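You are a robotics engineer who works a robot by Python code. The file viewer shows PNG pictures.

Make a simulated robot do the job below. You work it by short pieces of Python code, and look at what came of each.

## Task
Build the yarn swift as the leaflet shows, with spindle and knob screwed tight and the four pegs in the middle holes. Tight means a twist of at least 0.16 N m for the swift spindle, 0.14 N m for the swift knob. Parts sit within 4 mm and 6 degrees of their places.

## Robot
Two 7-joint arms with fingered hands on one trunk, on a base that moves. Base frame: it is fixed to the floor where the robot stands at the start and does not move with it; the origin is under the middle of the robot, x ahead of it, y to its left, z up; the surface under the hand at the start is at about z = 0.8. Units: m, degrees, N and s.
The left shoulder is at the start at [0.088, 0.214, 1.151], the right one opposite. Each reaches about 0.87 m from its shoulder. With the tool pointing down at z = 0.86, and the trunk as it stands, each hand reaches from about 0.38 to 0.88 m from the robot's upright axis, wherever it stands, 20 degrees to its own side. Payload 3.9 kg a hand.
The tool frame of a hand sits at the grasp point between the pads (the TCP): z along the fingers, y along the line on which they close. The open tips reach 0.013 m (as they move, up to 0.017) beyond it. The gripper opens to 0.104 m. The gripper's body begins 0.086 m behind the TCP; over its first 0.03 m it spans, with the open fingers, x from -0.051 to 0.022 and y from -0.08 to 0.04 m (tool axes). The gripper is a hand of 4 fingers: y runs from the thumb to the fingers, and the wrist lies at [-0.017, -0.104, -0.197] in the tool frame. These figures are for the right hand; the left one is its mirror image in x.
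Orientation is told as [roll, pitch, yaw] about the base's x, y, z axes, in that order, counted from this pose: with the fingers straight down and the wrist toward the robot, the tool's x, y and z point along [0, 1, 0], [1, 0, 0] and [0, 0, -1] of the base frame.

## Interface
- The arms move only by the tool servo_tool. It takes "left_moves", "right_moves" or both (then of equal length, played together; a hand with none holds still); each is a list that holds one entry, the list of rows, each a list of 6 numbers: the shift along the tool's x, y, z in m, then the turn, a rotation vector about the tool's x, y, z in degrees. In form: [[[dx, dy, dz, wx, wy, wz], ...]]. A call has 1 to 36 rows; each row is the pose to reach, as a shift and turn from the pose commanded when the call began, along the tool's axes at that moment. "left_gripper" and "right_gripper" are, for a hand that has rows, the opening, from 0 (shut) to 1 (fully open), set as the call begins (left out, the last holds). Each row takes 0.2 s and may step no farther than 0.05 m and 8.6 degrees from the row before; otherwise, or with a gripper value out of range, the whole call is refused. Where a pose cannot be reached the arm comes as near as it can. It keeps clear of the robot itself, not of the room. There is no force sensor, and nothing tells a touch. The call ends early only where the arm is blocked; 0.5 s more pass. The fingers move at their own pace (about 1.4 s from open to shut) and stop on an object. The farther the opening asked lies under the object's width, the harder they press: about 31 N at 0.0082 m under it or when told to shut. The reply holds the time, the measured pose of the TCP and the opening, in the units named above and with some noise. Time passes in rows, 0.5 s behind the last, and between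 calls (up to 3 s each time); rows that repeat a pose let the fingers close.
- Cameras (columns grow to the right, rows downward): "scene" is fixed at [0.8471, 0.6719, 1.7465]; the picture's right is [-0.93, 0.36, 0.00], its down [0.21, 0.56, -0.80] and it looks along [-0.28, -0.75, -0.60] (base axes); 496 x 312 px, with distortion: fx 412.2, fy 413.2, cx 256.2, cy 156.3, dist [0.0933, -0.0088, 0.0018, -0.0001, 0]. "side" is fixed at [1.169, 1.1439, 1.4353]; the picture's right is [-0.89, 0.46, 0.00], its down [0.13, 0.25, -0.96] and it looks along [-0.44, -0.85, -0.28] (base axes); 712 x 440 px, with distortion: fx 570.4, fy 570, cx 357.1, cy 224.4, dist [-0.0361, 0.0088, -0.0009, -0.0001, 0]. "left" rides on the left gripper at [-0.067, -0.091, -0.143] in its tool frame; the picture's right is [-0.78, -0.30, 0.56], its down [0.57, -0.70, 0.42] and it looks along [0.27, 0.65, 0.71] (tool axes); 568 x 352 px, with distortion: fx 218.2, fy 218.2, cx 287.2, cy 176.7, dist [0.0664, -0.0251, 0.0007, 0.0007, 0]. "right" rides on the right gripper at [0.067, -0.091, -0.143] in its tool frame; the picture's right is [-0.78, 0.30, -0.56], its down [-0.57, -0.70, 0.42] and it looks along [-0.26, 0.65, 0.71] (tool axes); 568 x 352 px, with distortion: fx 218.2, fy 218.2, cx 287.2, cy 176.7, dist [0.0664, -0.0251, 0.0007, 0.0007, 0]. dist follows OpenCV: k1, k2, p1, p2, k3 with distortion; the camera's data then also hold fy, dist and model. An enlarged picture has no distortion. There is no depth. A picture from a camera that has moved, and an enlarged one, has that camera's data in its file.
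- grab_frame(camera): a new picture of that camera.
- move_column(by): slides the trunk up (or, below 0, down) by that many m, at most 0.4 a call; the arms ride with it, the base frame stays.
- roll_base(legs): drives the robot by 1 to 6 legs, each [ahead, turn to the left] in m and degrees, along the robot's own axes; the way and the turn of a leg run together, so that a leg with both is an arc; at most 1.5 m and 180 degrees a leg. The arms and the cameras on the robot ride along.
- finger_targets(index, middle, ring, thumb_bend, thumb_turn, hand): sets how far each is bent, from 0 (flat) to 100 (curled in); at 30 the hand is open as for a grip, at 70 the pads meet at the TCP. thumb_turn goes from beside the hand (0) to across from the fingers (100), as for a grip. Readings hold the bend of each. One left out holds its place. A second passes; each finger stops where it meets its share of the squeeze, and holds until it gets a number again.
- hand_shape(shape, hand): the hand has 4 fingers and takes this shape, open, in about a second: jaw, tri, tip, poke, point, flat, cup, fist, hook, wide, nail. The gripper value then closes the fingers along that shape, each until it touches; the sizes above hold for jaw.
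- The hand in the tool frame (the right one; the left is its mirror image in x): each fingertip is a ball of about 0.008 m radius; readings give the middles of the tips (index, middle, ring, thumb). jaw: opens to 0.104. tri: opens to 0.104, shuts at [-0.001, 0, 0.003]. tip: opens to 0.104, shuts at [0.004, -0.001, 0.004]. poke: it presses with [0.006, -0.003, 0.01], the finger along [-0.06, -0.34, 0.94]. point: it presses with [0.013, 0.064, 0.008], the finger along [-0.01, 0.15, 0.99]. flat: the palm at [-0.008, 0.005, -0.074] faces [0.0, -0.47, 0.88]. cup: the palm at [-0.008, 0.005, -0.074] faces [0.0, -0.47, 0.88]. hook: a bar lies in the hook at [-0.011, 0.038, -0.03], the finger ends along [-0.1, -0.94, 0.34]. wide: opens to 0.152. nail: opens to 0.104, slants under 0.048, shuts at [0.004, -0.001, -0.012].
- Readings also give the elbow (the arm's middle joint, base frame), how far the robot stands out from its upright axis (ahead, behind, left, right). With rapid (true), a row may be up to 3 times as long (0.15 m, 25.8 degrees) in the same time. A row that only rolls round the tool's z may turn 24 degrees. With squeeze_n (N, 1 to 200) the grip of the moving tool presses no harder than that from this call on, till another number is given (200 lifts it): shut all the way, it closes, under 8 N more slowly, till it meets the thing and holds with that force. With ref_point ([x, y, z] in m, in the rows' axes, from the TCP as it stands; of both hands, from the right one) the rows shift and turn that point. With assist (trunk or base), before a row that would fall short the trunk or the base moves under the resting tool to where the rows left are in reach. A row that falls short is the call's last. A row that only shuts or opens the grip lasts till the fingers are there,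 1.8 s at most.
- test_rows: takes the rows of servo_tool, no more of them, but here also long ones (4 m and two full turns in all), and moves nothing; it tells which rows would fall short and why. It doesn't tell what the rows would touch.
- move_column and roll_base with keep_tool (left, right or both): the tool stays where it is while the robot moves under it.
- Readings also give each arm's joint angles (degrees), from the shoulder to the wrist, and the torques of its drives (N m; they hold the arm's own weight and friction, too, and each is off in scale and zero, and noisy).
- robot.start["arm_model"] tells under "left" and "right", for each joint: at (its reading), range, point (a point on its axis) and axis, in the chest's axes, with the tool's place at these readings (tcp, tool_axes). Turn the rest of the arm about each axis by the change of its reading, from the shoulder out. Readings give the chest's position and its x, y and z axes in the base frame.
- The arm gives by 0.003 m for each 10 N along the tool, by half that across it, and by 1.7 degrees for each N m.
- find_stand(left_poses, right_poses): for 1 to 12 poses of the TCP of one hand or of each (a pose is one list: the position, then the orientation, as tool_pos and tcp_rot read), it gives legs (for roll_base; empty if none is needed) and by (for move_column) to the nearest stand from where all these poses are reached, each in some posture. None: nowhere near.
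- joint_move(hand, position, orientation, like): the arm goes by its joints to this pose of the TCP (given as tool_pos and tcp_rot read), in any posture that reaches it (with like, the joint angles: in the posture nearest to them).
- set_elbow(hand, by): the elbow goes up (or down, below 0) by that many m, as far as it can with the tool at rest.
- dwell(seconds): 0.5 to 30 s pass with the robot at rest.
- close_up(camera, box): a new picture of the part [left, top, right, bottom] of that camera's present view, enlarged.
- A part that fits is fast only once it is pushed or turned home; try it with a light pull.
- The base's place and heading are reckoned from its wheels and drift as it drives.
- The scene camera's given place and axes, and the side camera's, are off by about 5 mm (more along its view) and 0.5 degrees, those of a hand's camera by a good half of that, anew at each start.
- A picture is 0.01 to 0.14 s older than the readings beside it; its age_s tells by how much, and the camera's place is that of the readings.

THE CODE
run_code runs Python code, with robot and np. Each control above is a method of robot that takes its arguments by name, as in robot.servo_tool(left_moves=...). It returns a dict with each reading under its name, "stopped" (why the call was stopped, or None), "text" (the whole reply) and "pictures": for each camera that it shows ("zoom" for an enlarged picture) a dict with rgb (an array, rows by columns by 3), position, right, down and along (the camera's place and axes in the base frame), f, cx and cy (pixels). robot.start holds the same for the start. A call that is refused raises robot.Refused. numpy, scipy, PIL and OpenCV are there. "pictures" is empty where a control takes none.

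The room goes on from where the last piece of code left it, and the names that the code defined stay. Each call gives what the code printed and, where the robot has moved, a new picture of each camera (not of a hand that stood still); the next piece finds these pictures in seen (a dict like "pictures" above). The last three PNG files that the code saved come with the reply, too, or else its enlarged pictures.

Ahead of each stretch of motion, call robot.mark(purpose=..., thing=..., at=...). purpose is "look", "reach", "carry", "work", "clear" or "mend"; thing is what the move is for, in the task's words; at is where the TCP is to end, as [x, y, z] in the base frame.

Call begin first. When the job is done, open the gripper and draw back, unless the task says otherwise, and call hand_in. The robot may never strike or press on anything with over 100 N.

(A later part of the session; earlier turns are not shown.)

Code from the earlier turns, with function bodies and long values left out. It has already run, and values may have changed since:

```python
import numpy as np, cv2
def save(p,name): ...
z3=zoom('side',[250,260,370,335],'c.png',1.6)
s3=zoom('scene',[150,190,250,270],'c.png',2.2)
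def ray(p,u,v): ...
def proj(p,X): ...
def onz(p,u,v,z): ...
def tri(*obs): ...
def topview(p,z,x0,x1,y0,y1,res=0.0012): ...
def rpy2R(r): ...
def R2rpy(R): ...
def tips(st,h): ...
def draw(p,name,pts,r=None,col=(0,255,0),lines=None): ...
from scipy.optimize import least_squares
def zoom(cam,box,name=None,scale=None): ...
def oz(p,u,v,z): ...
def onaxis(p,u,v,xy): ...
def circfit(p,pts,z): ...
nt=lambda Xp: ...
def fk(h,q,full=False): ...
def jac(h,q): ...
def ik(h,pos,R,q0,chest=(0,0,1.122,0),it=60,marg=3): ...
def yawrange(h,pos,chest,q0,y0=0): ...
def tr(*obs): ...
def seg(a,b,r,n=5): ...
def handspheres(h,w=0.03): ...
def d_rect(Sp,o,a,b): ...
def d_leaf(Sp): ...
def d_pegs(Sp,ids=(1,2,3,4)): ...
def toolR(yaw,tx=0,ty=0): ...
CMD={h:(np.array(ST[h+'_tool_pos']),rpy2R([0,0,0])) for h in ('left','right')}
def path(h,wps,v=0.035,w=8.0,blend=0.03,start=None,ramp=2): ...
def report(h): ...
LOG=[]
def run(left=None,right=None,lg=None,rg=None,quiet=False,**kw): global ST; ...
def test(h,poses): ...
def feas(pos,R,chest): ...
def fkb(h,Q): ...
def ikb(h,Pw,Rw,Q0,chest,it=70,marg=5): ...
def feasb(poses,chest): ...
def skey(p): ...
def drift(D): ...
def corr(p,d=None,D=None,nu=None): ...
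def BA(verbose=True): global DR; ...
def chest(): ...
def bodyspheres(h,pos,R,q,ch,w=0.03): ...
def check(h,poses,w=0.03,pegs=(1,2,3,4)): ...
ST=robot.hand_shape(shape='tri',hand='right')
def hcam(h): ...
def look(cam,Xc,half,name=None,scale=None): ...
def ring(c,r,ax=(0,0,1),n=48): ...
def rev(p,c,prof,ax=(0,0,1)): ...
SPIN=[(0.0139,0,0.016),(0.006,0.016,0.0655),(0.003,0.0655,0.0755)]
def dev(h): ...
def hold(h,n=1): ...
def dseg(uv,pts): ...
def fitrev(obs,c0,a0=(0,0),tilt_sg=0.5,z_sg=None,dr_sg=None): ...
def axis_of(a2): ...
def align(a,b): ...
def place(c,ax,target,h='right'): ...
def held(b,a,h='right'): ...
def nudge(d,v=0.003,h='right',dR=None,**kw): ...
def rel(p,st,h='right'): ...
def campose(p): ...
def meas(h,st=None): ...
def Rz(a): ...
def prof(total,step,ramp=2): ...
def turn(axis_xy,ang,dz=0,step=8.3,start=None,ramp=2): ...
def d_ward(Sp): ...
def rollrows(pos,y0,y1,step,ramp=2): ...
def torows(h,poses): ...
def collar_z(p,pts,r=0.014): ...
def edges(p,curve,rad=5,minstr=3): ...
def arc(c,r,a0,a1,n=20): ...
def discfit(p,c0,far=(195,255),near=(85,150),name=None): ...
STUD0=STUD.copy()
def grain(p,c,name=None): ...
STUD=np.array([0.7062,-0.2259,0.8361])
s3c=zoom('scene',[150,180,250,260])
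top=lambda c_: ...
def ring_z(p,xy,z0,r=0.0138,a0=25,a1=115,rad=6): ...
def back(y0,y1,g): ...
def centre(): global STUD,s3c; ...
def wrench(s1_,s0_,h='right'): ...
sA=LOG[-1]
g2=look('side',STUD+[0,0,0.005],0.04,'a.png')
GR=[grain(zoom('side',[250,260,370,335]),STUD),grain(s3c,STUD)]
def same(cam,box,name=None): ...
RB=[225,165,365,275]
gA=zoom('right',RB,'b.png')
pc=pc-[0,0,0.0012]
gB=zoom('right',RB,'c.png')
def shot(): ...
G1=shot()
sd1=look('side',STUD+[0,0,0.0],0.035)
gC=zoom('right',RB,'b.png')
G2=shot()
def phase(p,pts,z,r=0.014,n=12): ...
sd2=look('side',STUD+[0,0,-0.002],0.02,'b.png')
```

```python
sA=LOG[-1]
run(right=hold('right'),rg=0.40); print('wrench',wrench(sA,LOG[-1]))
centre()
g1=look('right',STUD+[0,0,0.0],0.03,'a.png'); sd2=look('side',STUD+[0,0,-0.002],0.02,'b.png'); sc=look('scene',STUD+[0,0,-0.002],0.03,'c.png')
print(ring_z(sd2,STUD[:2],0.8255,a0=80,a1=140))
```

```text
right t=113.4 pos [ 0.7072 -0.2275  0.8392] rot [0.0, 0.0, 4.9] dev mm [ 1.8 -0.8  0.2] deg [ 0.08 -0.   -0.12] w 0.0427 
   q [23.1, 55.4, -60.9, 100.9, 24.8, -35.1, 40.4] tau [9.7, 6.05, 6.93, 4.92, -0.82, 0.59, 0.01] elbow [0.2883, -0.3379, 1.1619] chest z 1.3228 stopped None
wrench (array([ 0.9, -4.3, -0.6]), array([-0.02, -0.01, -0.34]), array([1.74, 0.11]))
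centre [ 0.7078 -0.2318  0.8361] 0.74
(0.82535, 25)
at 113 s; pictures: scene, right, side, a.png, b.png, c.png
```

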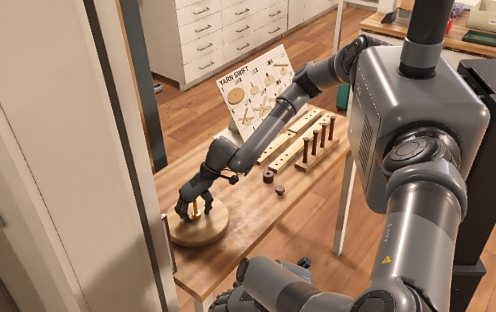

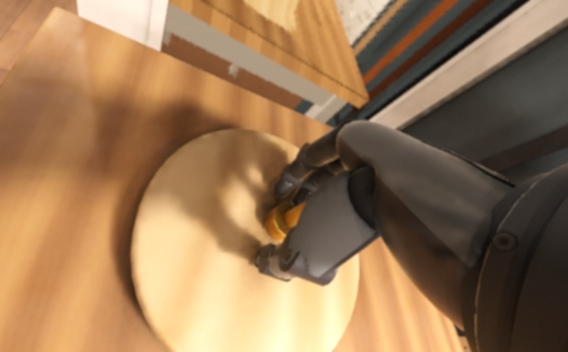

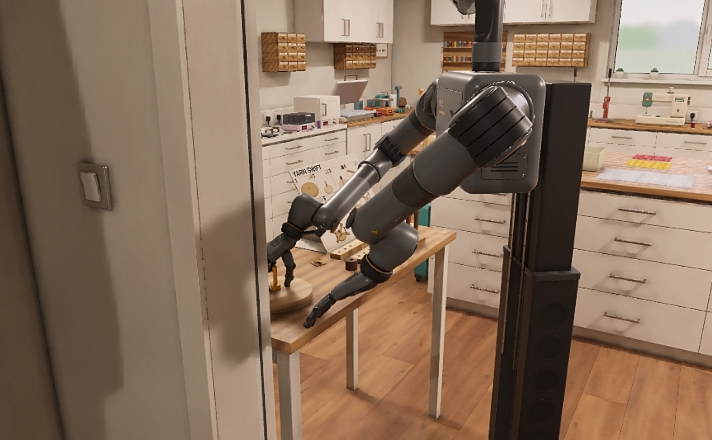

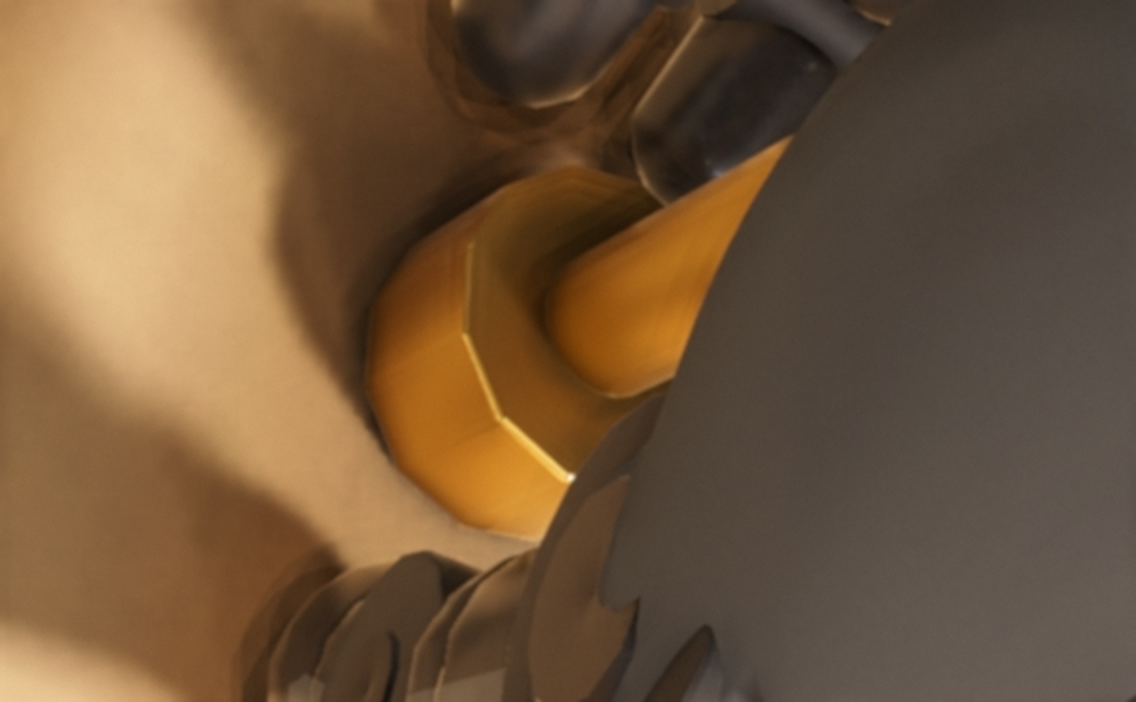

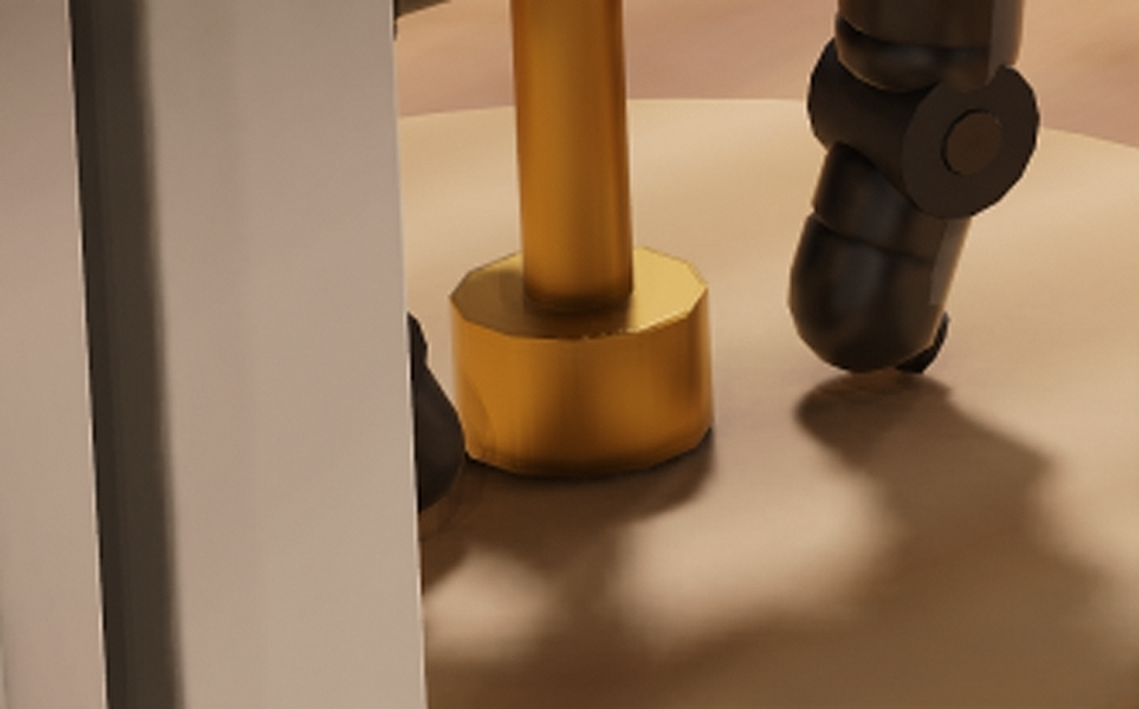

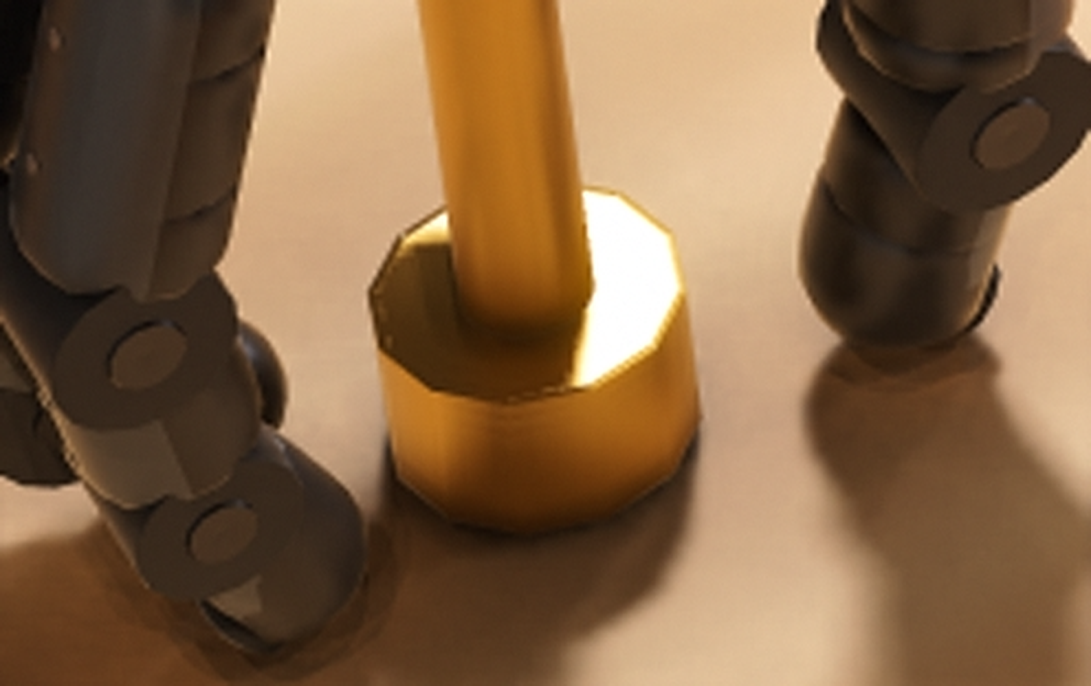

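```python
pc=np.r_[STUD[:2],0.8408]-[0.0014,-0.0003,0]
robot.mark(purpose='work',thing='swift spindle',at=pc.tolist())
run(right=[(pc,toolR(12)),(pc,toolR(18)),(pc,toolR(20)),(pc,toolR(20))],rg=0.05,squeeze_n=24); print(ST['right_fingertips'])
gA=look('right',STUD,0.03); scA=look('scene',STUD+[0,0,-0.002],0.03,'a.png'); GA=shot()
pc=pc-[0,0,0.0018]
run(right=[(pc,toolR(y)) for y in (18,13,7,1,-5,-10,-13,-15)]); print(ST['right_fingertips'])
gB=look('right',STUD,0.03); scB=look('scene',STUD+[0,0,-0.002],0.03,'b.png'); GB=shot()
save(cv2.resize(np.vstack([np.hstack(GA),np.hstack(GB)]),None,fx=2,fy=2),'c.png')
```

```text
right t=114.7 pos [ 0.7076 -0.2319  0.8388] rot [0.0, 0.0, 19.8] dev mm [ 1.2 -0.4 -2. ] deg [ 0.03 -0.03 -0.23] w 0.0173 
   q [33.3, 60.6, -71.0, 99.7, 44.3, -25.3, 20.2] tau [13.0, 8.55, 8.97, 2.82, -1.27, 0.64, -0.02] elbow [0.3144, -0.3549, 1.1999] chest z 1.3228 stopped None
[[0.0078, 0.0151, 0.0039], [-0.0109, 0.0161, 0.0041], [-0.0297, -0.0067, -0.0577], [0.0016, -0.0178, 0.0031]]
right t=116.7 pos [ 0.7084 -0.2328  0.8393] rot [-0.2, -0.3, -14.4] dev mm [ 2.1 -1.3  0.3] deg [-0.22 -0.26  0.62] w 0.0148 
   q [16.3, 48.3, -53.9, 100.8, 9.6, -47.9, 58.9] tau [8.46, 6.26, 6.17, 4.28, -0.82, -0.27, 0.26] elbow [0.2759, -0.3115, 1.1277] chest z 1.3225 stopped None
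[[0.0082, 0.0122, 0.0039], [-0.0112, 0.0167, 0.0045], [-0.0304, -0.0035, -0.0639], [-0.0055, -0.019, 0.0029]]
at 117 s; pictures: scene, right, side, a.png, b.png, c.png
```

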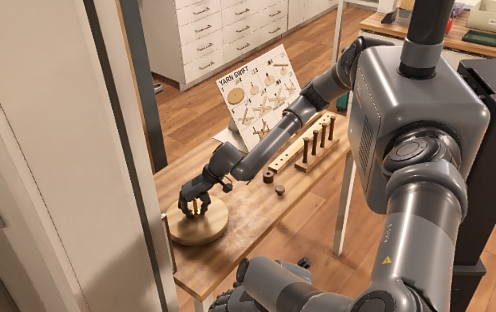

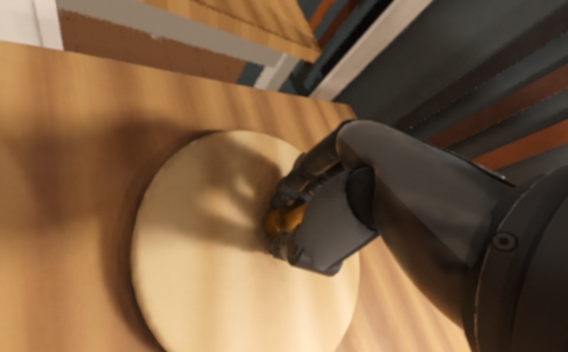

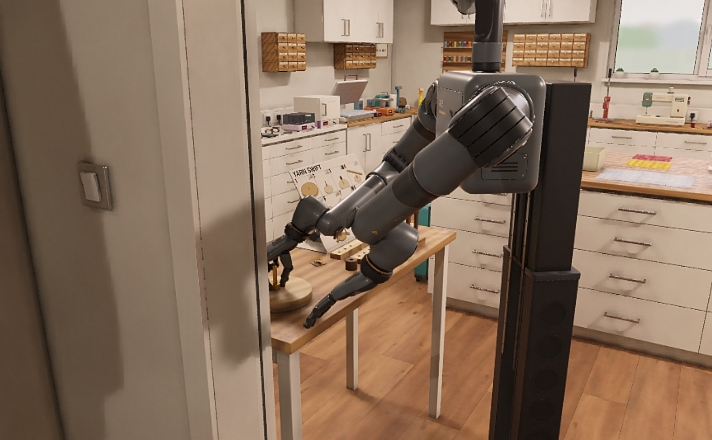

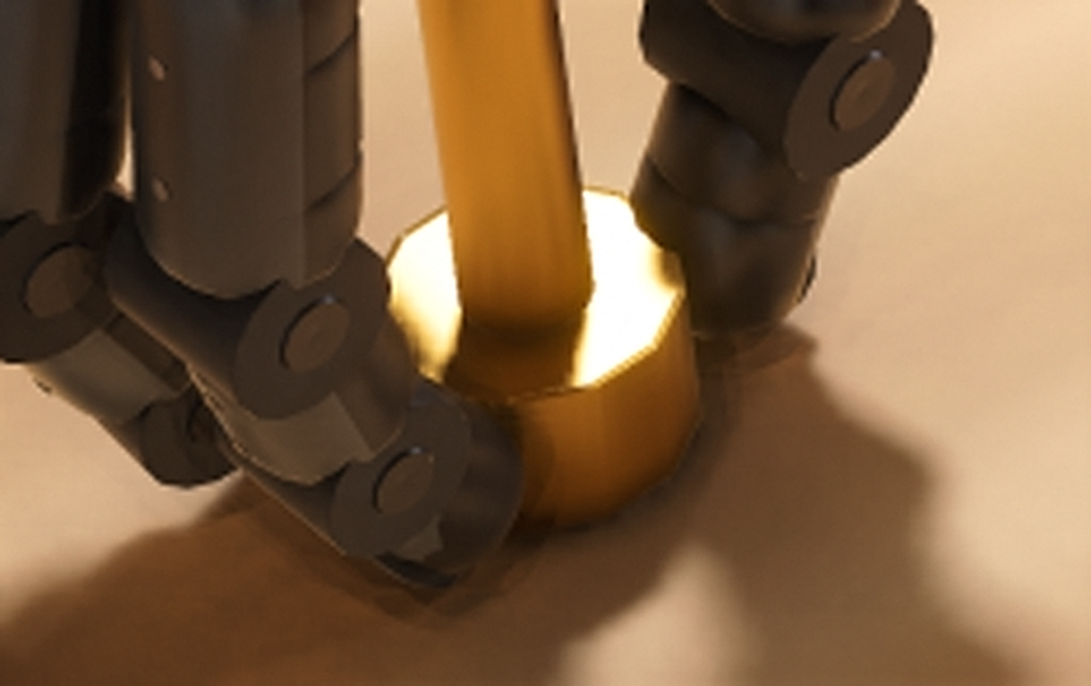

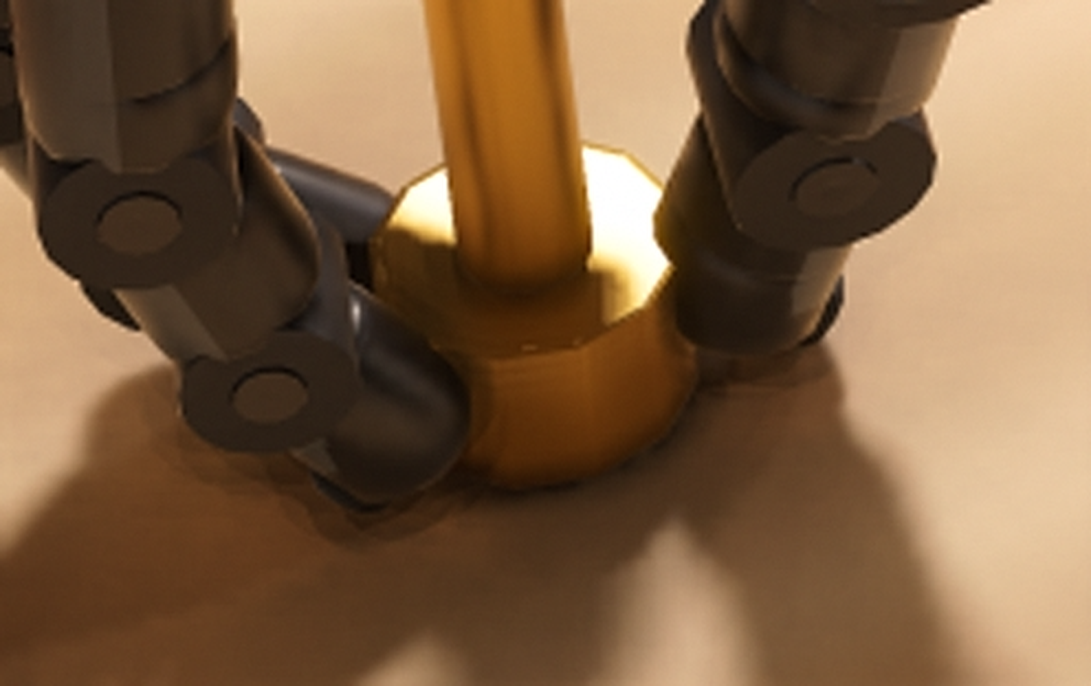

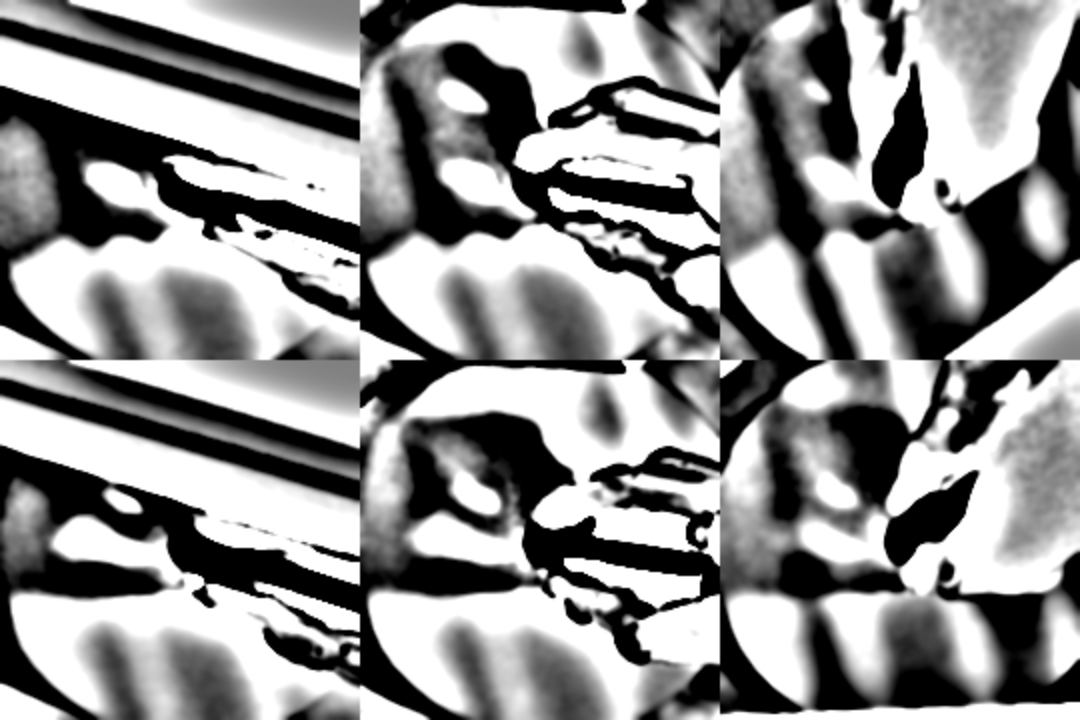

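```python
sA=LOG[-1]
robot.mark(purpose='clear',thing='swift spindle',at=(CMD['right'][0]+[0,0,0.09]).tolist())
run(right=hold('right'),rg=0.58); print('wrench',wrench(sA,LOG[-1]))
centre()
SPC=np.array([0.4241,-0.3398,0.8245]); RS=toolR(-15)
c0=CMD['right'][0]
ps=path('right',[(c0+[0,0,0.095],toolR(-15),0.03),(SPC+[0.02,0.008,0.09],RS,0.045),(SPC+[0,0,0.035],RS,0.03),(SPC-[0.0005,-0.0005,0],RS,0.015)])
check('right',ps,0.06); test('right',ps)
```

```text
right t=118.4 pos [ 0.7077 -0.2325  0.8391] rot [-0.1, -0.1, -15.0] dev mm [ 1.3 -1.   0.1] deg [-0.13 -0.12  0.01] w 0.0599 
   q [16.3, 48.1, -53.8, 100.8, 9.4, -48.4, 59.4] tau [10.32, 4.74, 7.09, 5.51, -1.2, 0.49, 0.03] elbow [0.2768, -0.31, 1.1234] chest z 1.3225 stopped None
wrench (array([-2.9, -1. , -1. ]), array([ 0.03, -0.03, -0.38]), array([1.58, 0.1 ]))
centre [ 0.7063 -0.2374  0.8361] 1.27
rows 16 min clearance leaflet/pegs/wardrobe [0.113 0.048 0.189] at rows [15 15  0] ik err 0.0001 q end [-41.  72. -22. 111. -17. -13.  76.]
every row is in reach
right fingertips at the last pose, as now bent (base frame): [[0.463, -0.339, 0.82], [0.459, -0.36, 0.82], [0.409, -0.366, 0.878], [0.386, -0.329, 0.821]]
at 118 s; pictures: scene, right, side, 271_zoom.png
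```

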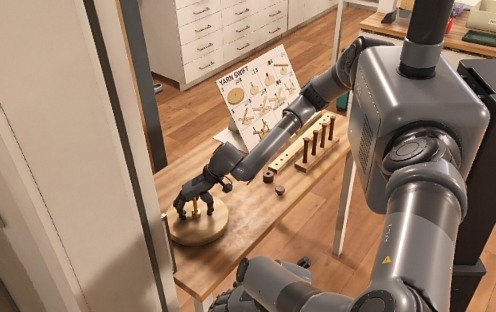

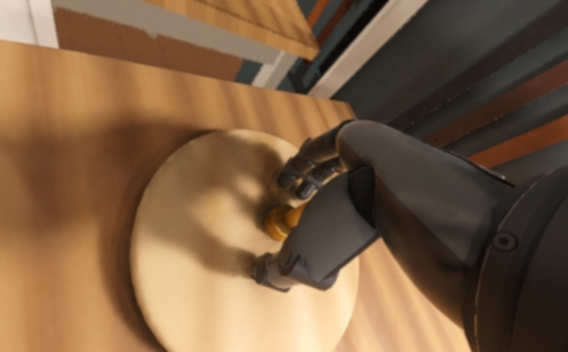

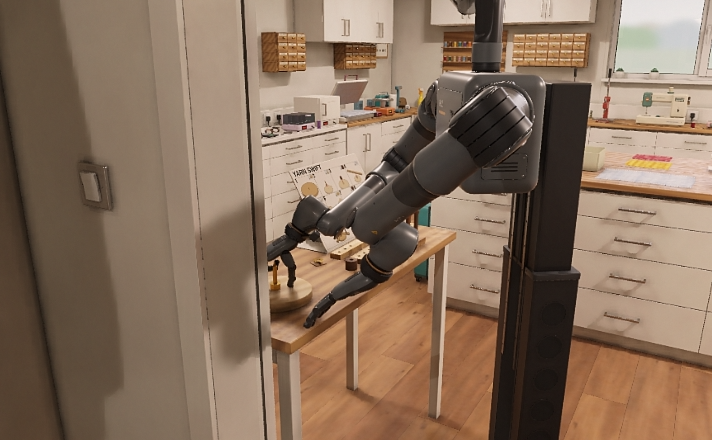

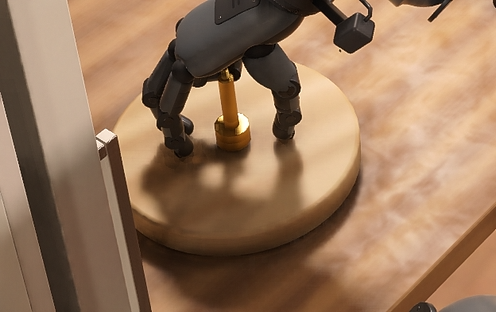

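```python
robot.mark(purpose='reach',thing='swift spacer',at=SPC.tolist())
run(right=ps)
g1=look('right',SPC,0.05); SPACER=[(0.019,0,0.03),(0.0067,0.03,0.03)]
draw(corr(g1),'a.png',tips(ST,'right'),0.007,lines=rev(g1,[0.4241,-0.3398,0.8],SPACER))
sc=look('scene',np.r_[STUD[:2],0.862],0.045,'b.png'); sd=look('side',np.r_[STUD[:2],0.862],0.045,'c.png')
```

```text
right t=122.1 pos [ 0.4254 -0.3398  0.8248] rot [-0.1, -0.1, -14.9] dev mm [ 1.8 -0.5  0.3] deg [-0.18 -0.04  0.16] w 0.0599 
   q [-41.5, 70.7, -21.1, 112.3, -12.6, -14.1, 70.8] tau [0.2, 7.41, 5.6, 3.83, -0.45, 0.48, -0.02] elbow [0.0613, -0.2937, 1.2483] chest z 1.3234 stopped None
at 122 s; pictures: scene, right, side, a.png, b.png, c.png
```

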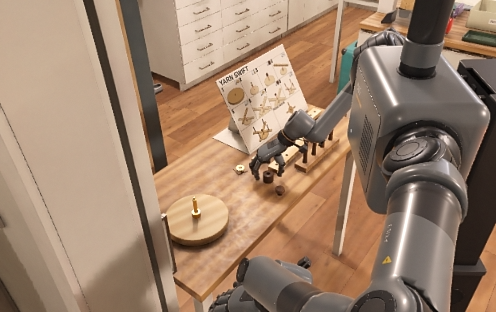

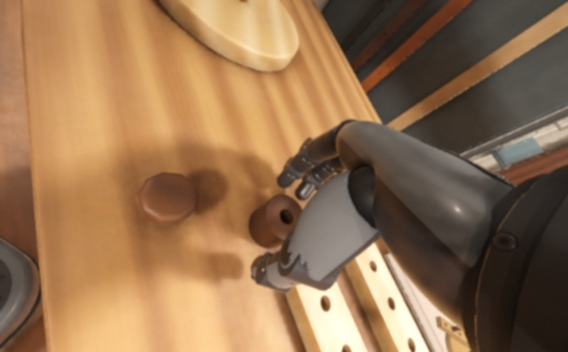

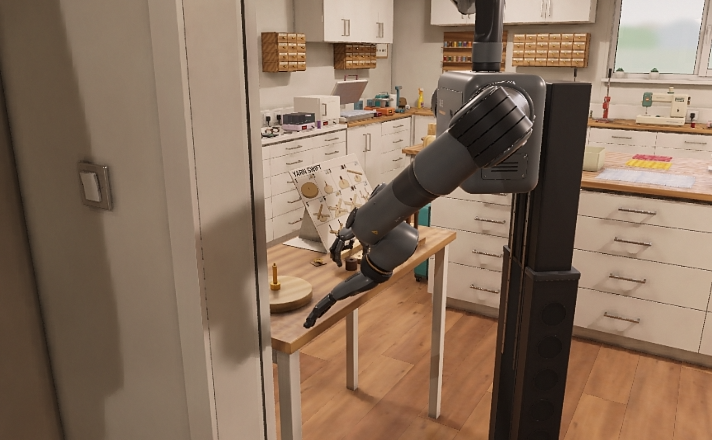

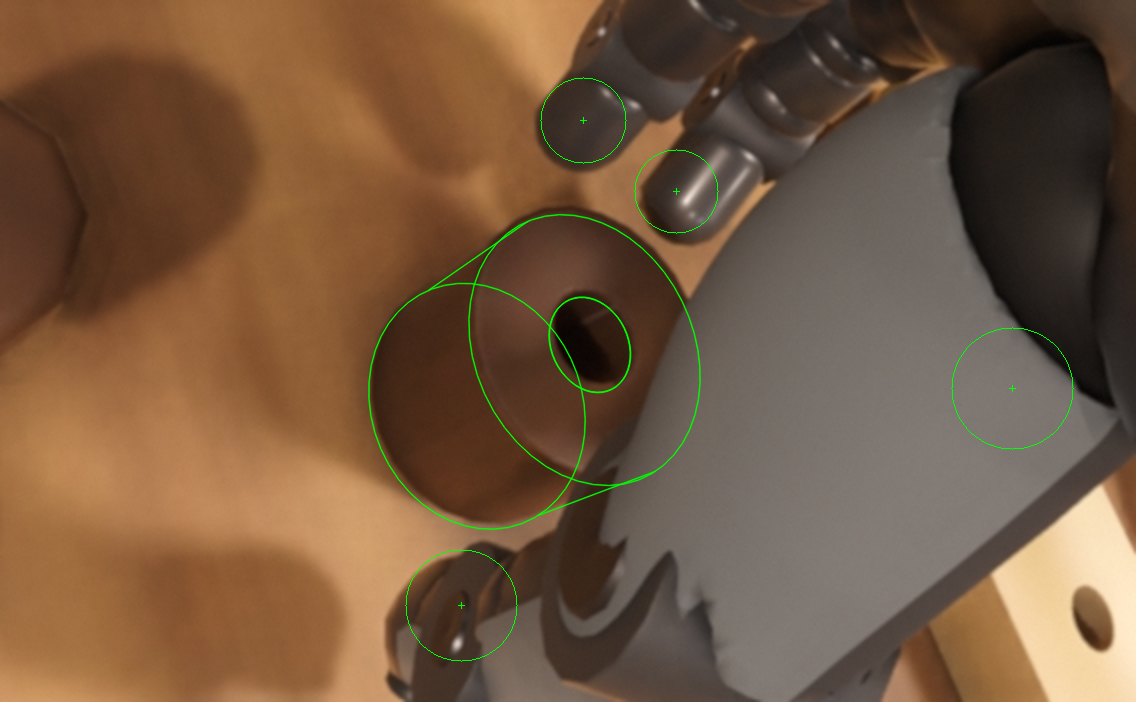

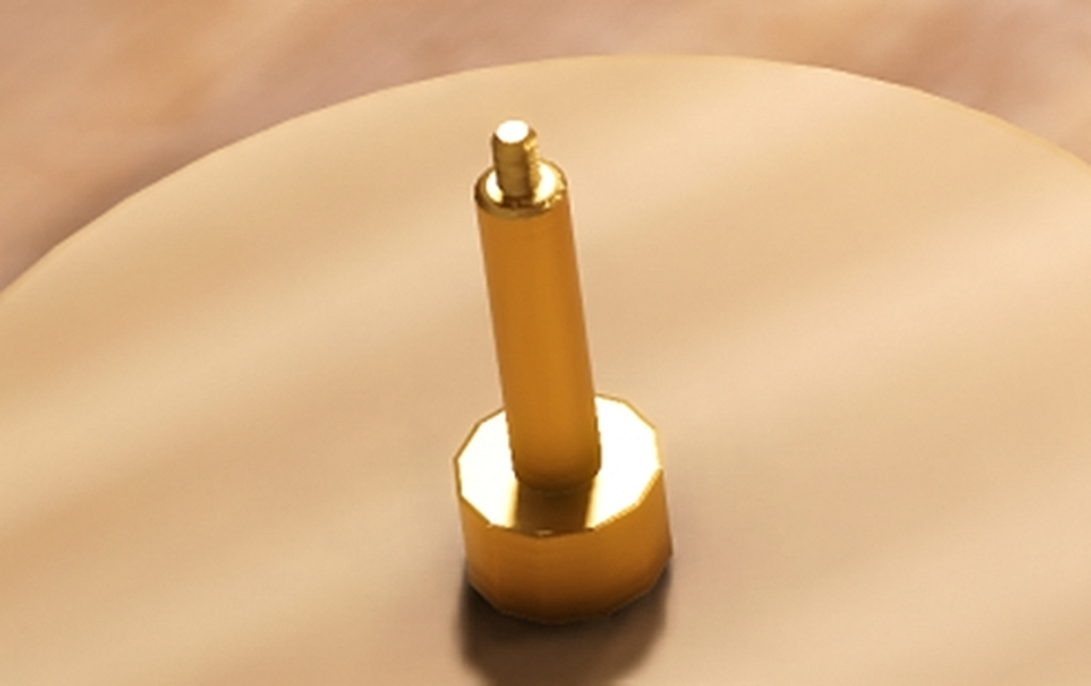

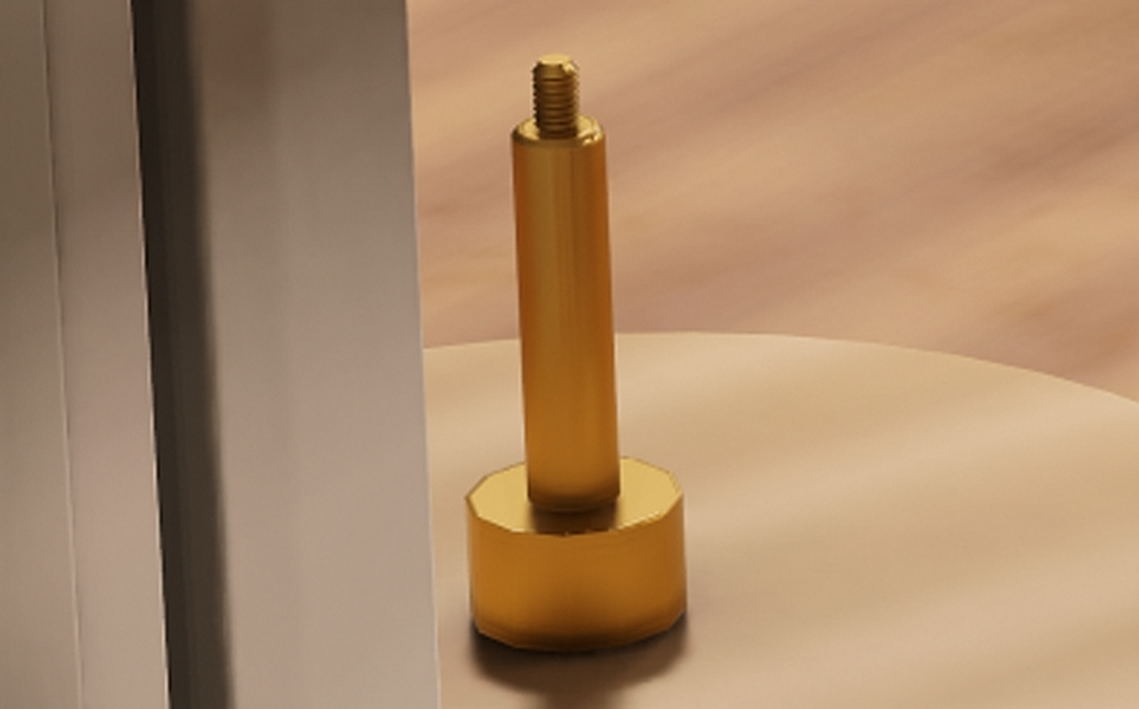

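```python
obsS=[(sc,'ring',0.014,0.016,[(454,461),(463,499),(495,528),(542,537),(594,529),(640,502),(664,465),(657,428),(625,400),(477,423)]),(sc,'ring',0.014,0,[(470,585),(503,615),(552,624),(603,616),(650,590),(672,552)]),(sc,'pt',0,0.0755,[(511,130)]),
(sd,'ring',0.014,0.016,[(465,498),(478,519),(515,532),(569,536),(623,532),(666,516),(684,494),(671,472),(635,458),(484,476)]),(sd,'ring',0.014,0,[(478,629),(518,645),(572,650),(627,645),(669,629),(687,607)]),(sd,'pt',0,0.0755,[(555,60)]),(sd,'sil',0.006,0,[(513,150),(607,150),(526,460),(620,460)])]
cB,aB=fitrev(obsS,np.r_[STUD[:2],0.825],tilt_sg=0.002); centre()
print(oz(sc,511,130,0.825+0.0755))
robot.mark(purpose='reach',thing='swift spacer',at=SPC.tolist())
run(right=hold('right'),rg=0.15,squeeze_n=14); print(ST['right_fingertips'])
g1=look('right',SPC,0.04,'a.png'); 
```

```text
fit [ 0.7065 -0.2359  0.8262] axis [-0.0014 -0.0013  1.    ] tilt 0.1 dr -0.00 rms 1.13 sd mm [0.08 0.2  0.13] deg [0.1 0.1]
centre [ 0.7064 -0.2373  0.8361] 0.78
[ 0.7067 -0.2379  0.9005]
right t=123.6 pos [ 0.4253 -0.34    0.8246] rot [-0.1, -0.1, -14.9] dev mm [ 1.7 -0.7  0.1] deg [-0.15 -0.04  0.14] w 0.0321 
   q [-41.5, 70.7, -21.1, 112.3, -12.6, -14.1, 70.8] tau [0.72, 7.08, 5.83, 4.34, -0.49, 0.36, 0.03] elbow [0.0613, -0.2937, 1.2483] chest z 1.3233 stopped None
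[[0.0092, 0.0231, 0.0035], [-0.0102, 0.0222, 0.0046], [-0.0297, -0.0067, -0.0584], [0.0, -0.0252, 0.0018]]
at 124 s; pictures: scene, right, side, a.png
```

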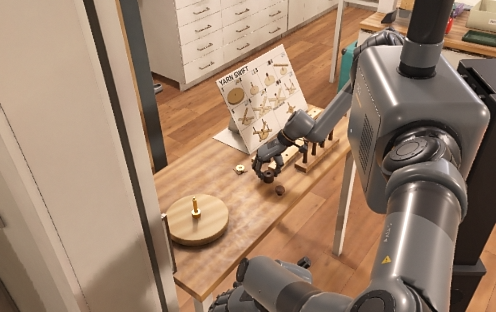

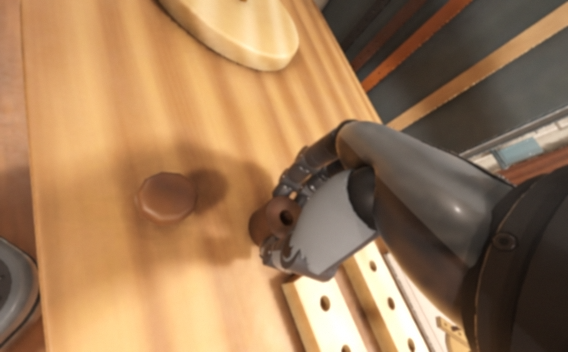

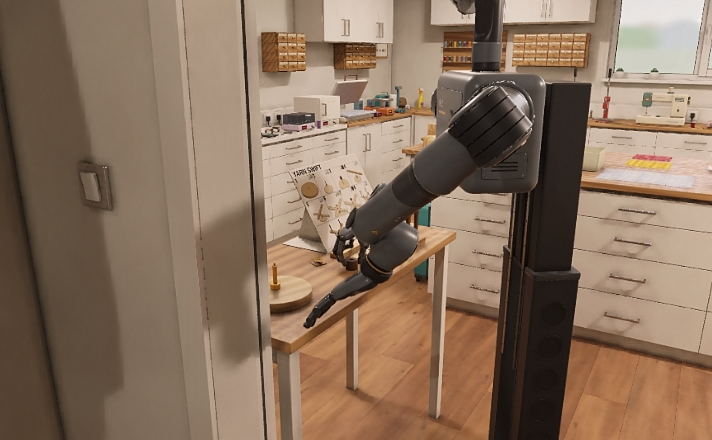

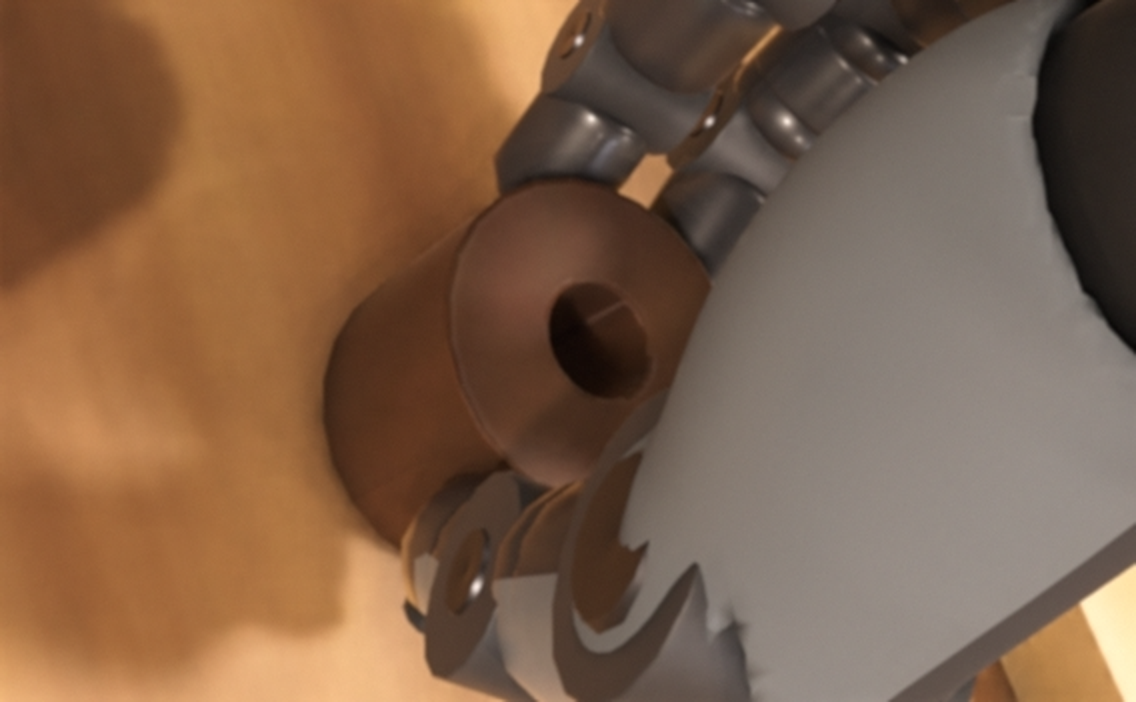

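```python
p_,R_=meas('right'); bP=R_.T@(np.array([0.4244,-0.3396,0.8])-p_); aP=R_.T@np.array([0,0,1.]); print(bP,aP)
SPX=np.array([0.7065,-0.2368]); ZTIP=0.9008
R1=toolR(10); p1=np.r_[SPX,ZTIP+0.005]-R1@bP-[0.001,-0.0006,0]
robot.mark(purpose='carry',thing='swift spacer',at=(p1-[0,0,0.065]).tolist())
c0=CMD['right'][0]
ps=path('right',[(c0+[0,0,0.04],RS,0.02),(c0+[0.07,0.025,0.125],toolR(-10),0.04),(p1+[-0.01,-0.004,0.018],R1,0.04),(p1,R1,0.012)])
run(right=ps); c_,a_=held(bP,aP); print(c_,a_)
g1=look('right',np.r_[SPX,0.895],0.05,'a.png'); sc2=look('scene',np.r_[SPX,0.895],0.055,'b.png'); sd2=look('side',np.r_[SPX,0.895],0.05,'c.png')
```

```text
[ 0.0002 -0.001   0.0246] [-0.0024  0.0013 -1.    ]
right t=126.7 pos [ 0.7055 -0.2355  0.9289] rot [-0.1, 0.0, 10.1] dev mm [-1.   0.7 -1.5] deg [-0.05  0.03  0.09] w 0.0287 
   q [24.4, 64.7, -52.4, 114.4, 40.8, -42.4, 28.7] tau [10.62, 7.29, 8.71, 4.6, -1.11, 0.78, 0.16] elbow [0.2752, -0.3598, 1.2028] chest z 1.3217 stopped None
[ 0.7045 -0.2355  0.9043] [ 0.0022 -0.0012  1.    ]
at 127 s; pictures: scene, right, side, a.png, b.png, c.png
```

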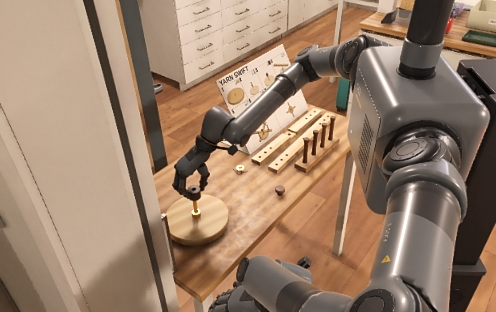

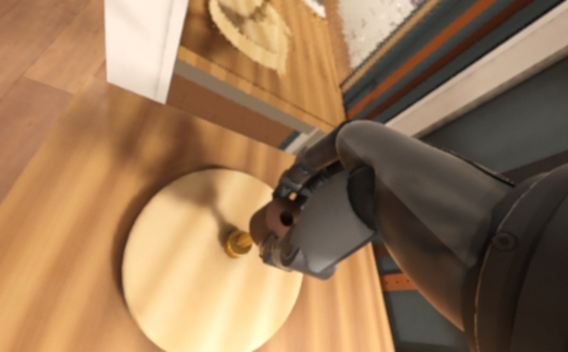

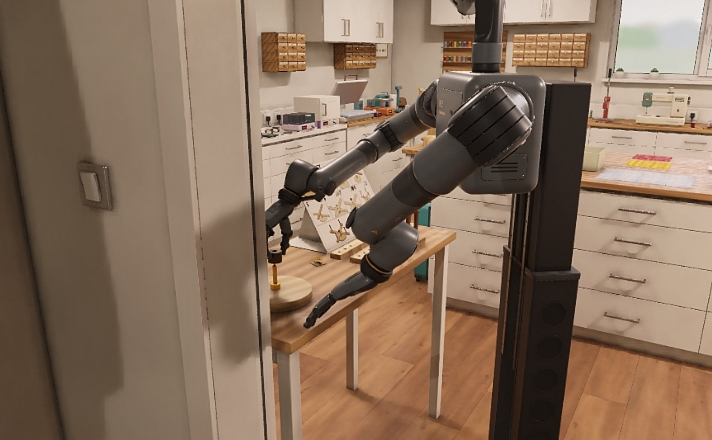

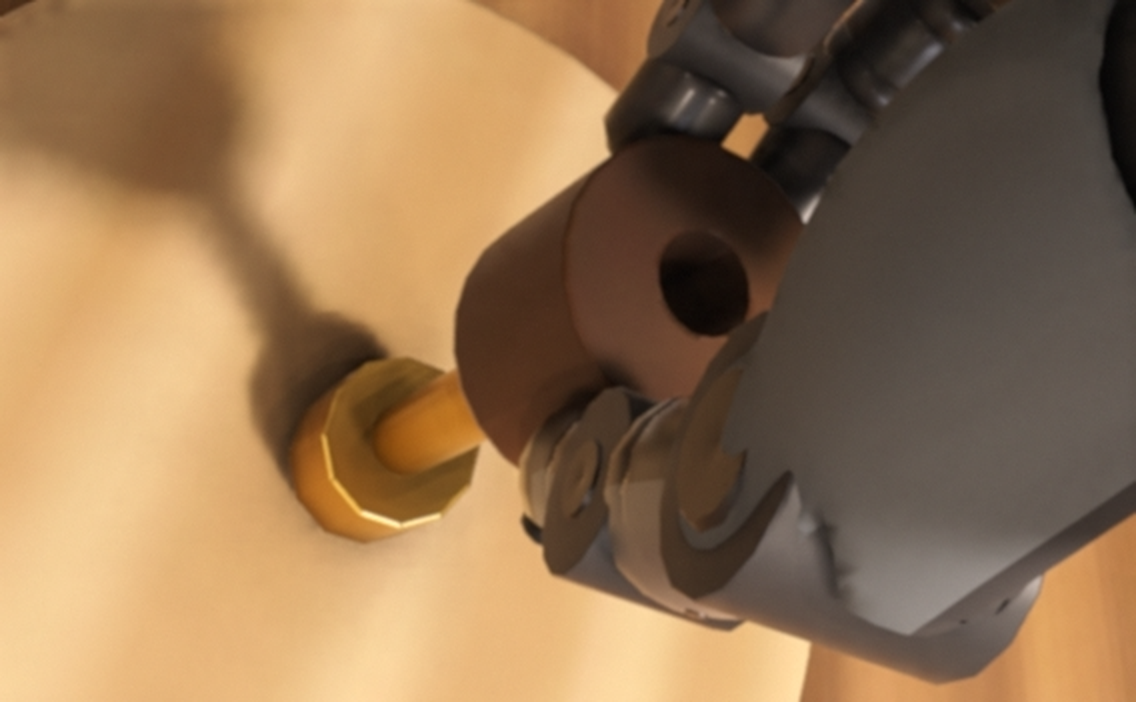

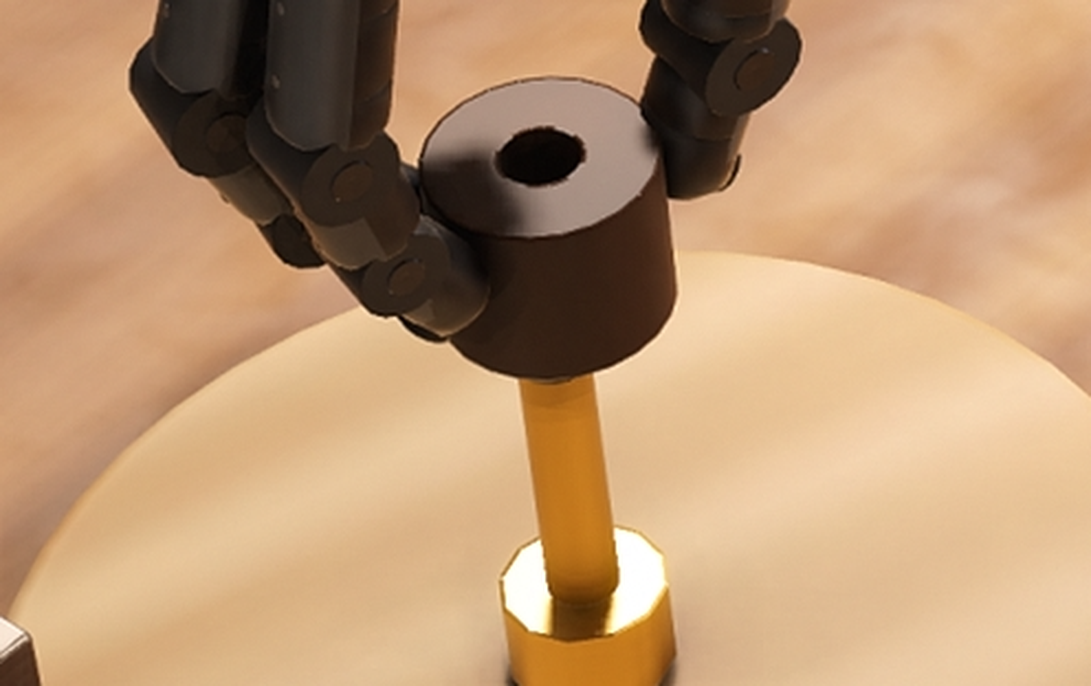

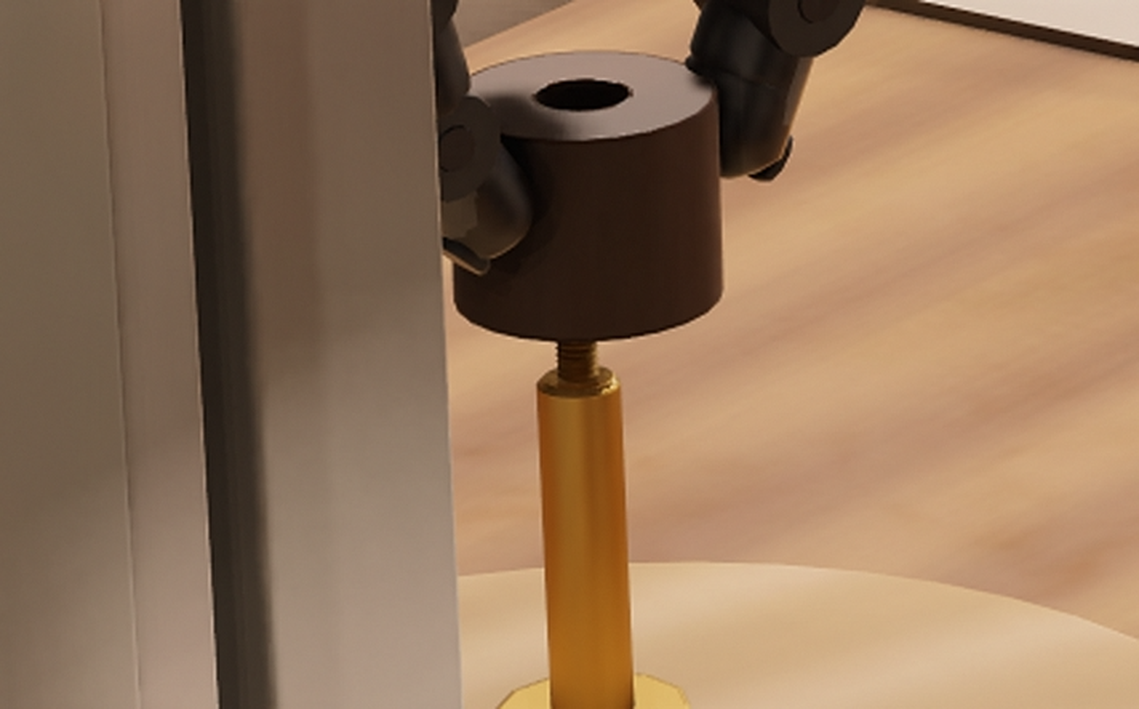

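```python
def resid(obs,c,ax,shift=None):
    out=[]
    for o in obs:
        p=dict(corr(o[0])); 
        if shift is not None: p['position']=p['position']+shift
        pts=np.array(o[4],float); sg=o[5] if len(o)>5 else 1.5; r=o[2]
        if o[1]=='ring': out.append(dseg(proj(p,ring(c+ax*o[3],r,ax,96)),pts)/sg)
        elif o[1]=='pt': out.append((proj(p,c+ax*o[3])[0]-pts[0])/sg)
        else:
            d=np.array([ray(p,u,v)[1] for u,v in pts]); n=np.cross(d,ax); n/=np.linalg.norm(n,axis=1)[:,None]
            out.append((np.abs(n@(c-p['position']))-r)*p['f']*p['scale']/((c-p['position'])@p['along'])/sg)
    return np.concatenate(out)
UP=np.array([0,0,1.])
def anchor(obs,c):
    p=corr(obs[0][0]); d=c-p['position']; d/=np.linalg.norm(d); e1=np.cross(d,UP); e1/=np.linalg.norm(e1); e2=np.cross(d,e1)
    s=least_squares(lambda x:resid(obs,c,UP,x[0]*e1+x[1]*e2),[0,0],x_scale=.001,loss='soft_l1',f_scale=2)
    print(obs[0][0]['cam'],'shift mm',(s.x*1000).round(2),'rms',np.sqrt((s.fun**2).mean()).round(2)); return s.x[0]*e1+s.x[1]*e2
def shifted(p,d):
    q=dict(corr(p)); q['position']=q['position']+d; return q
BASE=np.array([0.7065,-0.2368,0.8255])
SH={'scene':anchor([o for o in obsS if o[0] is sc],BASE),'side':anchor([o for o in obsS if o[0] is sd],BASE)}
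shR=anchor([(g1,'ring',0.014,0.016,[(369,360),(335,390),(322,435),(329,481),(359,515),(401,528),(442,515),(470,485),(409,357)],2),(g1,'ring',0.014,0,[(289,451),(296,495),(324,531),(364,543)],2),(g1,'sil',0.006,0,[(410,395),(452,372),(430,467),(478,446)],2)],BASE)
A1,B1,C1=shifted(g1,shR),shifted(sc2,SH['scene']),shifted(sd2,SH['side'])
obs=[(A1,'pt',0,0.03,[(704,282)],1),(A1,'ring',0.019,0.03,[(590,177),(566,250),(580,335),(660,135),(740,156),(795,210)],2),(A1,'ring',0.019,0,[(478,259),(455,325),(466,395),(500,450)],2),
(B1,'pt',0,0.03,[(541,156)],1),(B1,'ring',0.019,0.03,[(420,160),(460,103),(555,76),(630,97),(659,155),(610,218),(530,238)]),(B1,'ring',0.019,0,[(480,368),(540,380),(620,364),(668,322)]),
(C1,'pt',0,0.03,[(584,95)],1),(C1,'ring',0.019,0,[(470,321),(520,336),(590,340),(660,330),(710,309)]),(C1,'sil',0.019,0,[(453,290),(719,130),(722,270)])]
cP,axP=fitrev(obs,c_,tilt_sg=0.1); print('offset',cP[:2]-BASE[:2],cP[2]-ZTIP)
```

```text
scene shift mm [ 0.04 -0.08] rms 1.06
side shift mm [-0.49  0.26] rms 0.84
right shift mm [ 0.23 -0.76] rms 0.6
fit [ 0.7049 -0.2361  0.9048] axis [-0.014   0.0032  0.9999] tilt 0.8 dr -0.00 rms 0.75 sd mm [0.14 0.19 0.08] deg [0.3 0.4]
offset [-0.0016  0.0007] 0.0040010778385016765
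at 127 s; pictures: none, as the robot has not moved
```

```python
p_,R_=meas('right'); bP=R_.T@(cP-p_); aP=R_.T@axP
pt,Rt=place(cP,axP,np.r_[BASE[:2],cP[2]-0.004])
run(right=path('right',[(pt,Rt,0.003),(pt-[0,0,0.009],Rt,0.005),(pt-[0,0,0.0155],Rt,0.003)],ramp=1)); c_,a_=held(bP,aP); print(c_-BASE,a_,ST['right_fingertips'])
sd2=look('side',np.r_[SPX,0.885],0.05); draw(shifted(sd2,SH['side']),'c.png',None,lines=rev(sd2,c_,SPACER,a_)+rev(sd2,BASE,SPIN))
```

```text
right t=128.5 pos [ 0.7093 -0.2375  0.9105] rot [0.2, 0.7, 10.1] dev mm [ 0.8 -0.5 -0.4] deg [-0.06 -0.06  0.12] w 0.0292 
   q [24.9, 62.4, -53.7, 110.8, 41.2, -41.4, 27.2] tau [10.5, 7.18, 7.78, 3.37, -0.95, 0.64, -0.03] elbow [0.2816, -0.3533, 1.1963] chest z 1.3216 stopped None
[ 0.0019 -0.0013  0.0609] [-0.0015  0.0002  1.    ] [[0.008, 0.0173, 0.0039], [-0.0112, 0.0221, 0.0043], [-0.0295, -0.0038, -0.0635], [-0.0009, -0.0229, 0.0019]]
at 129 s; pictures: scene, right, side, c.png
```

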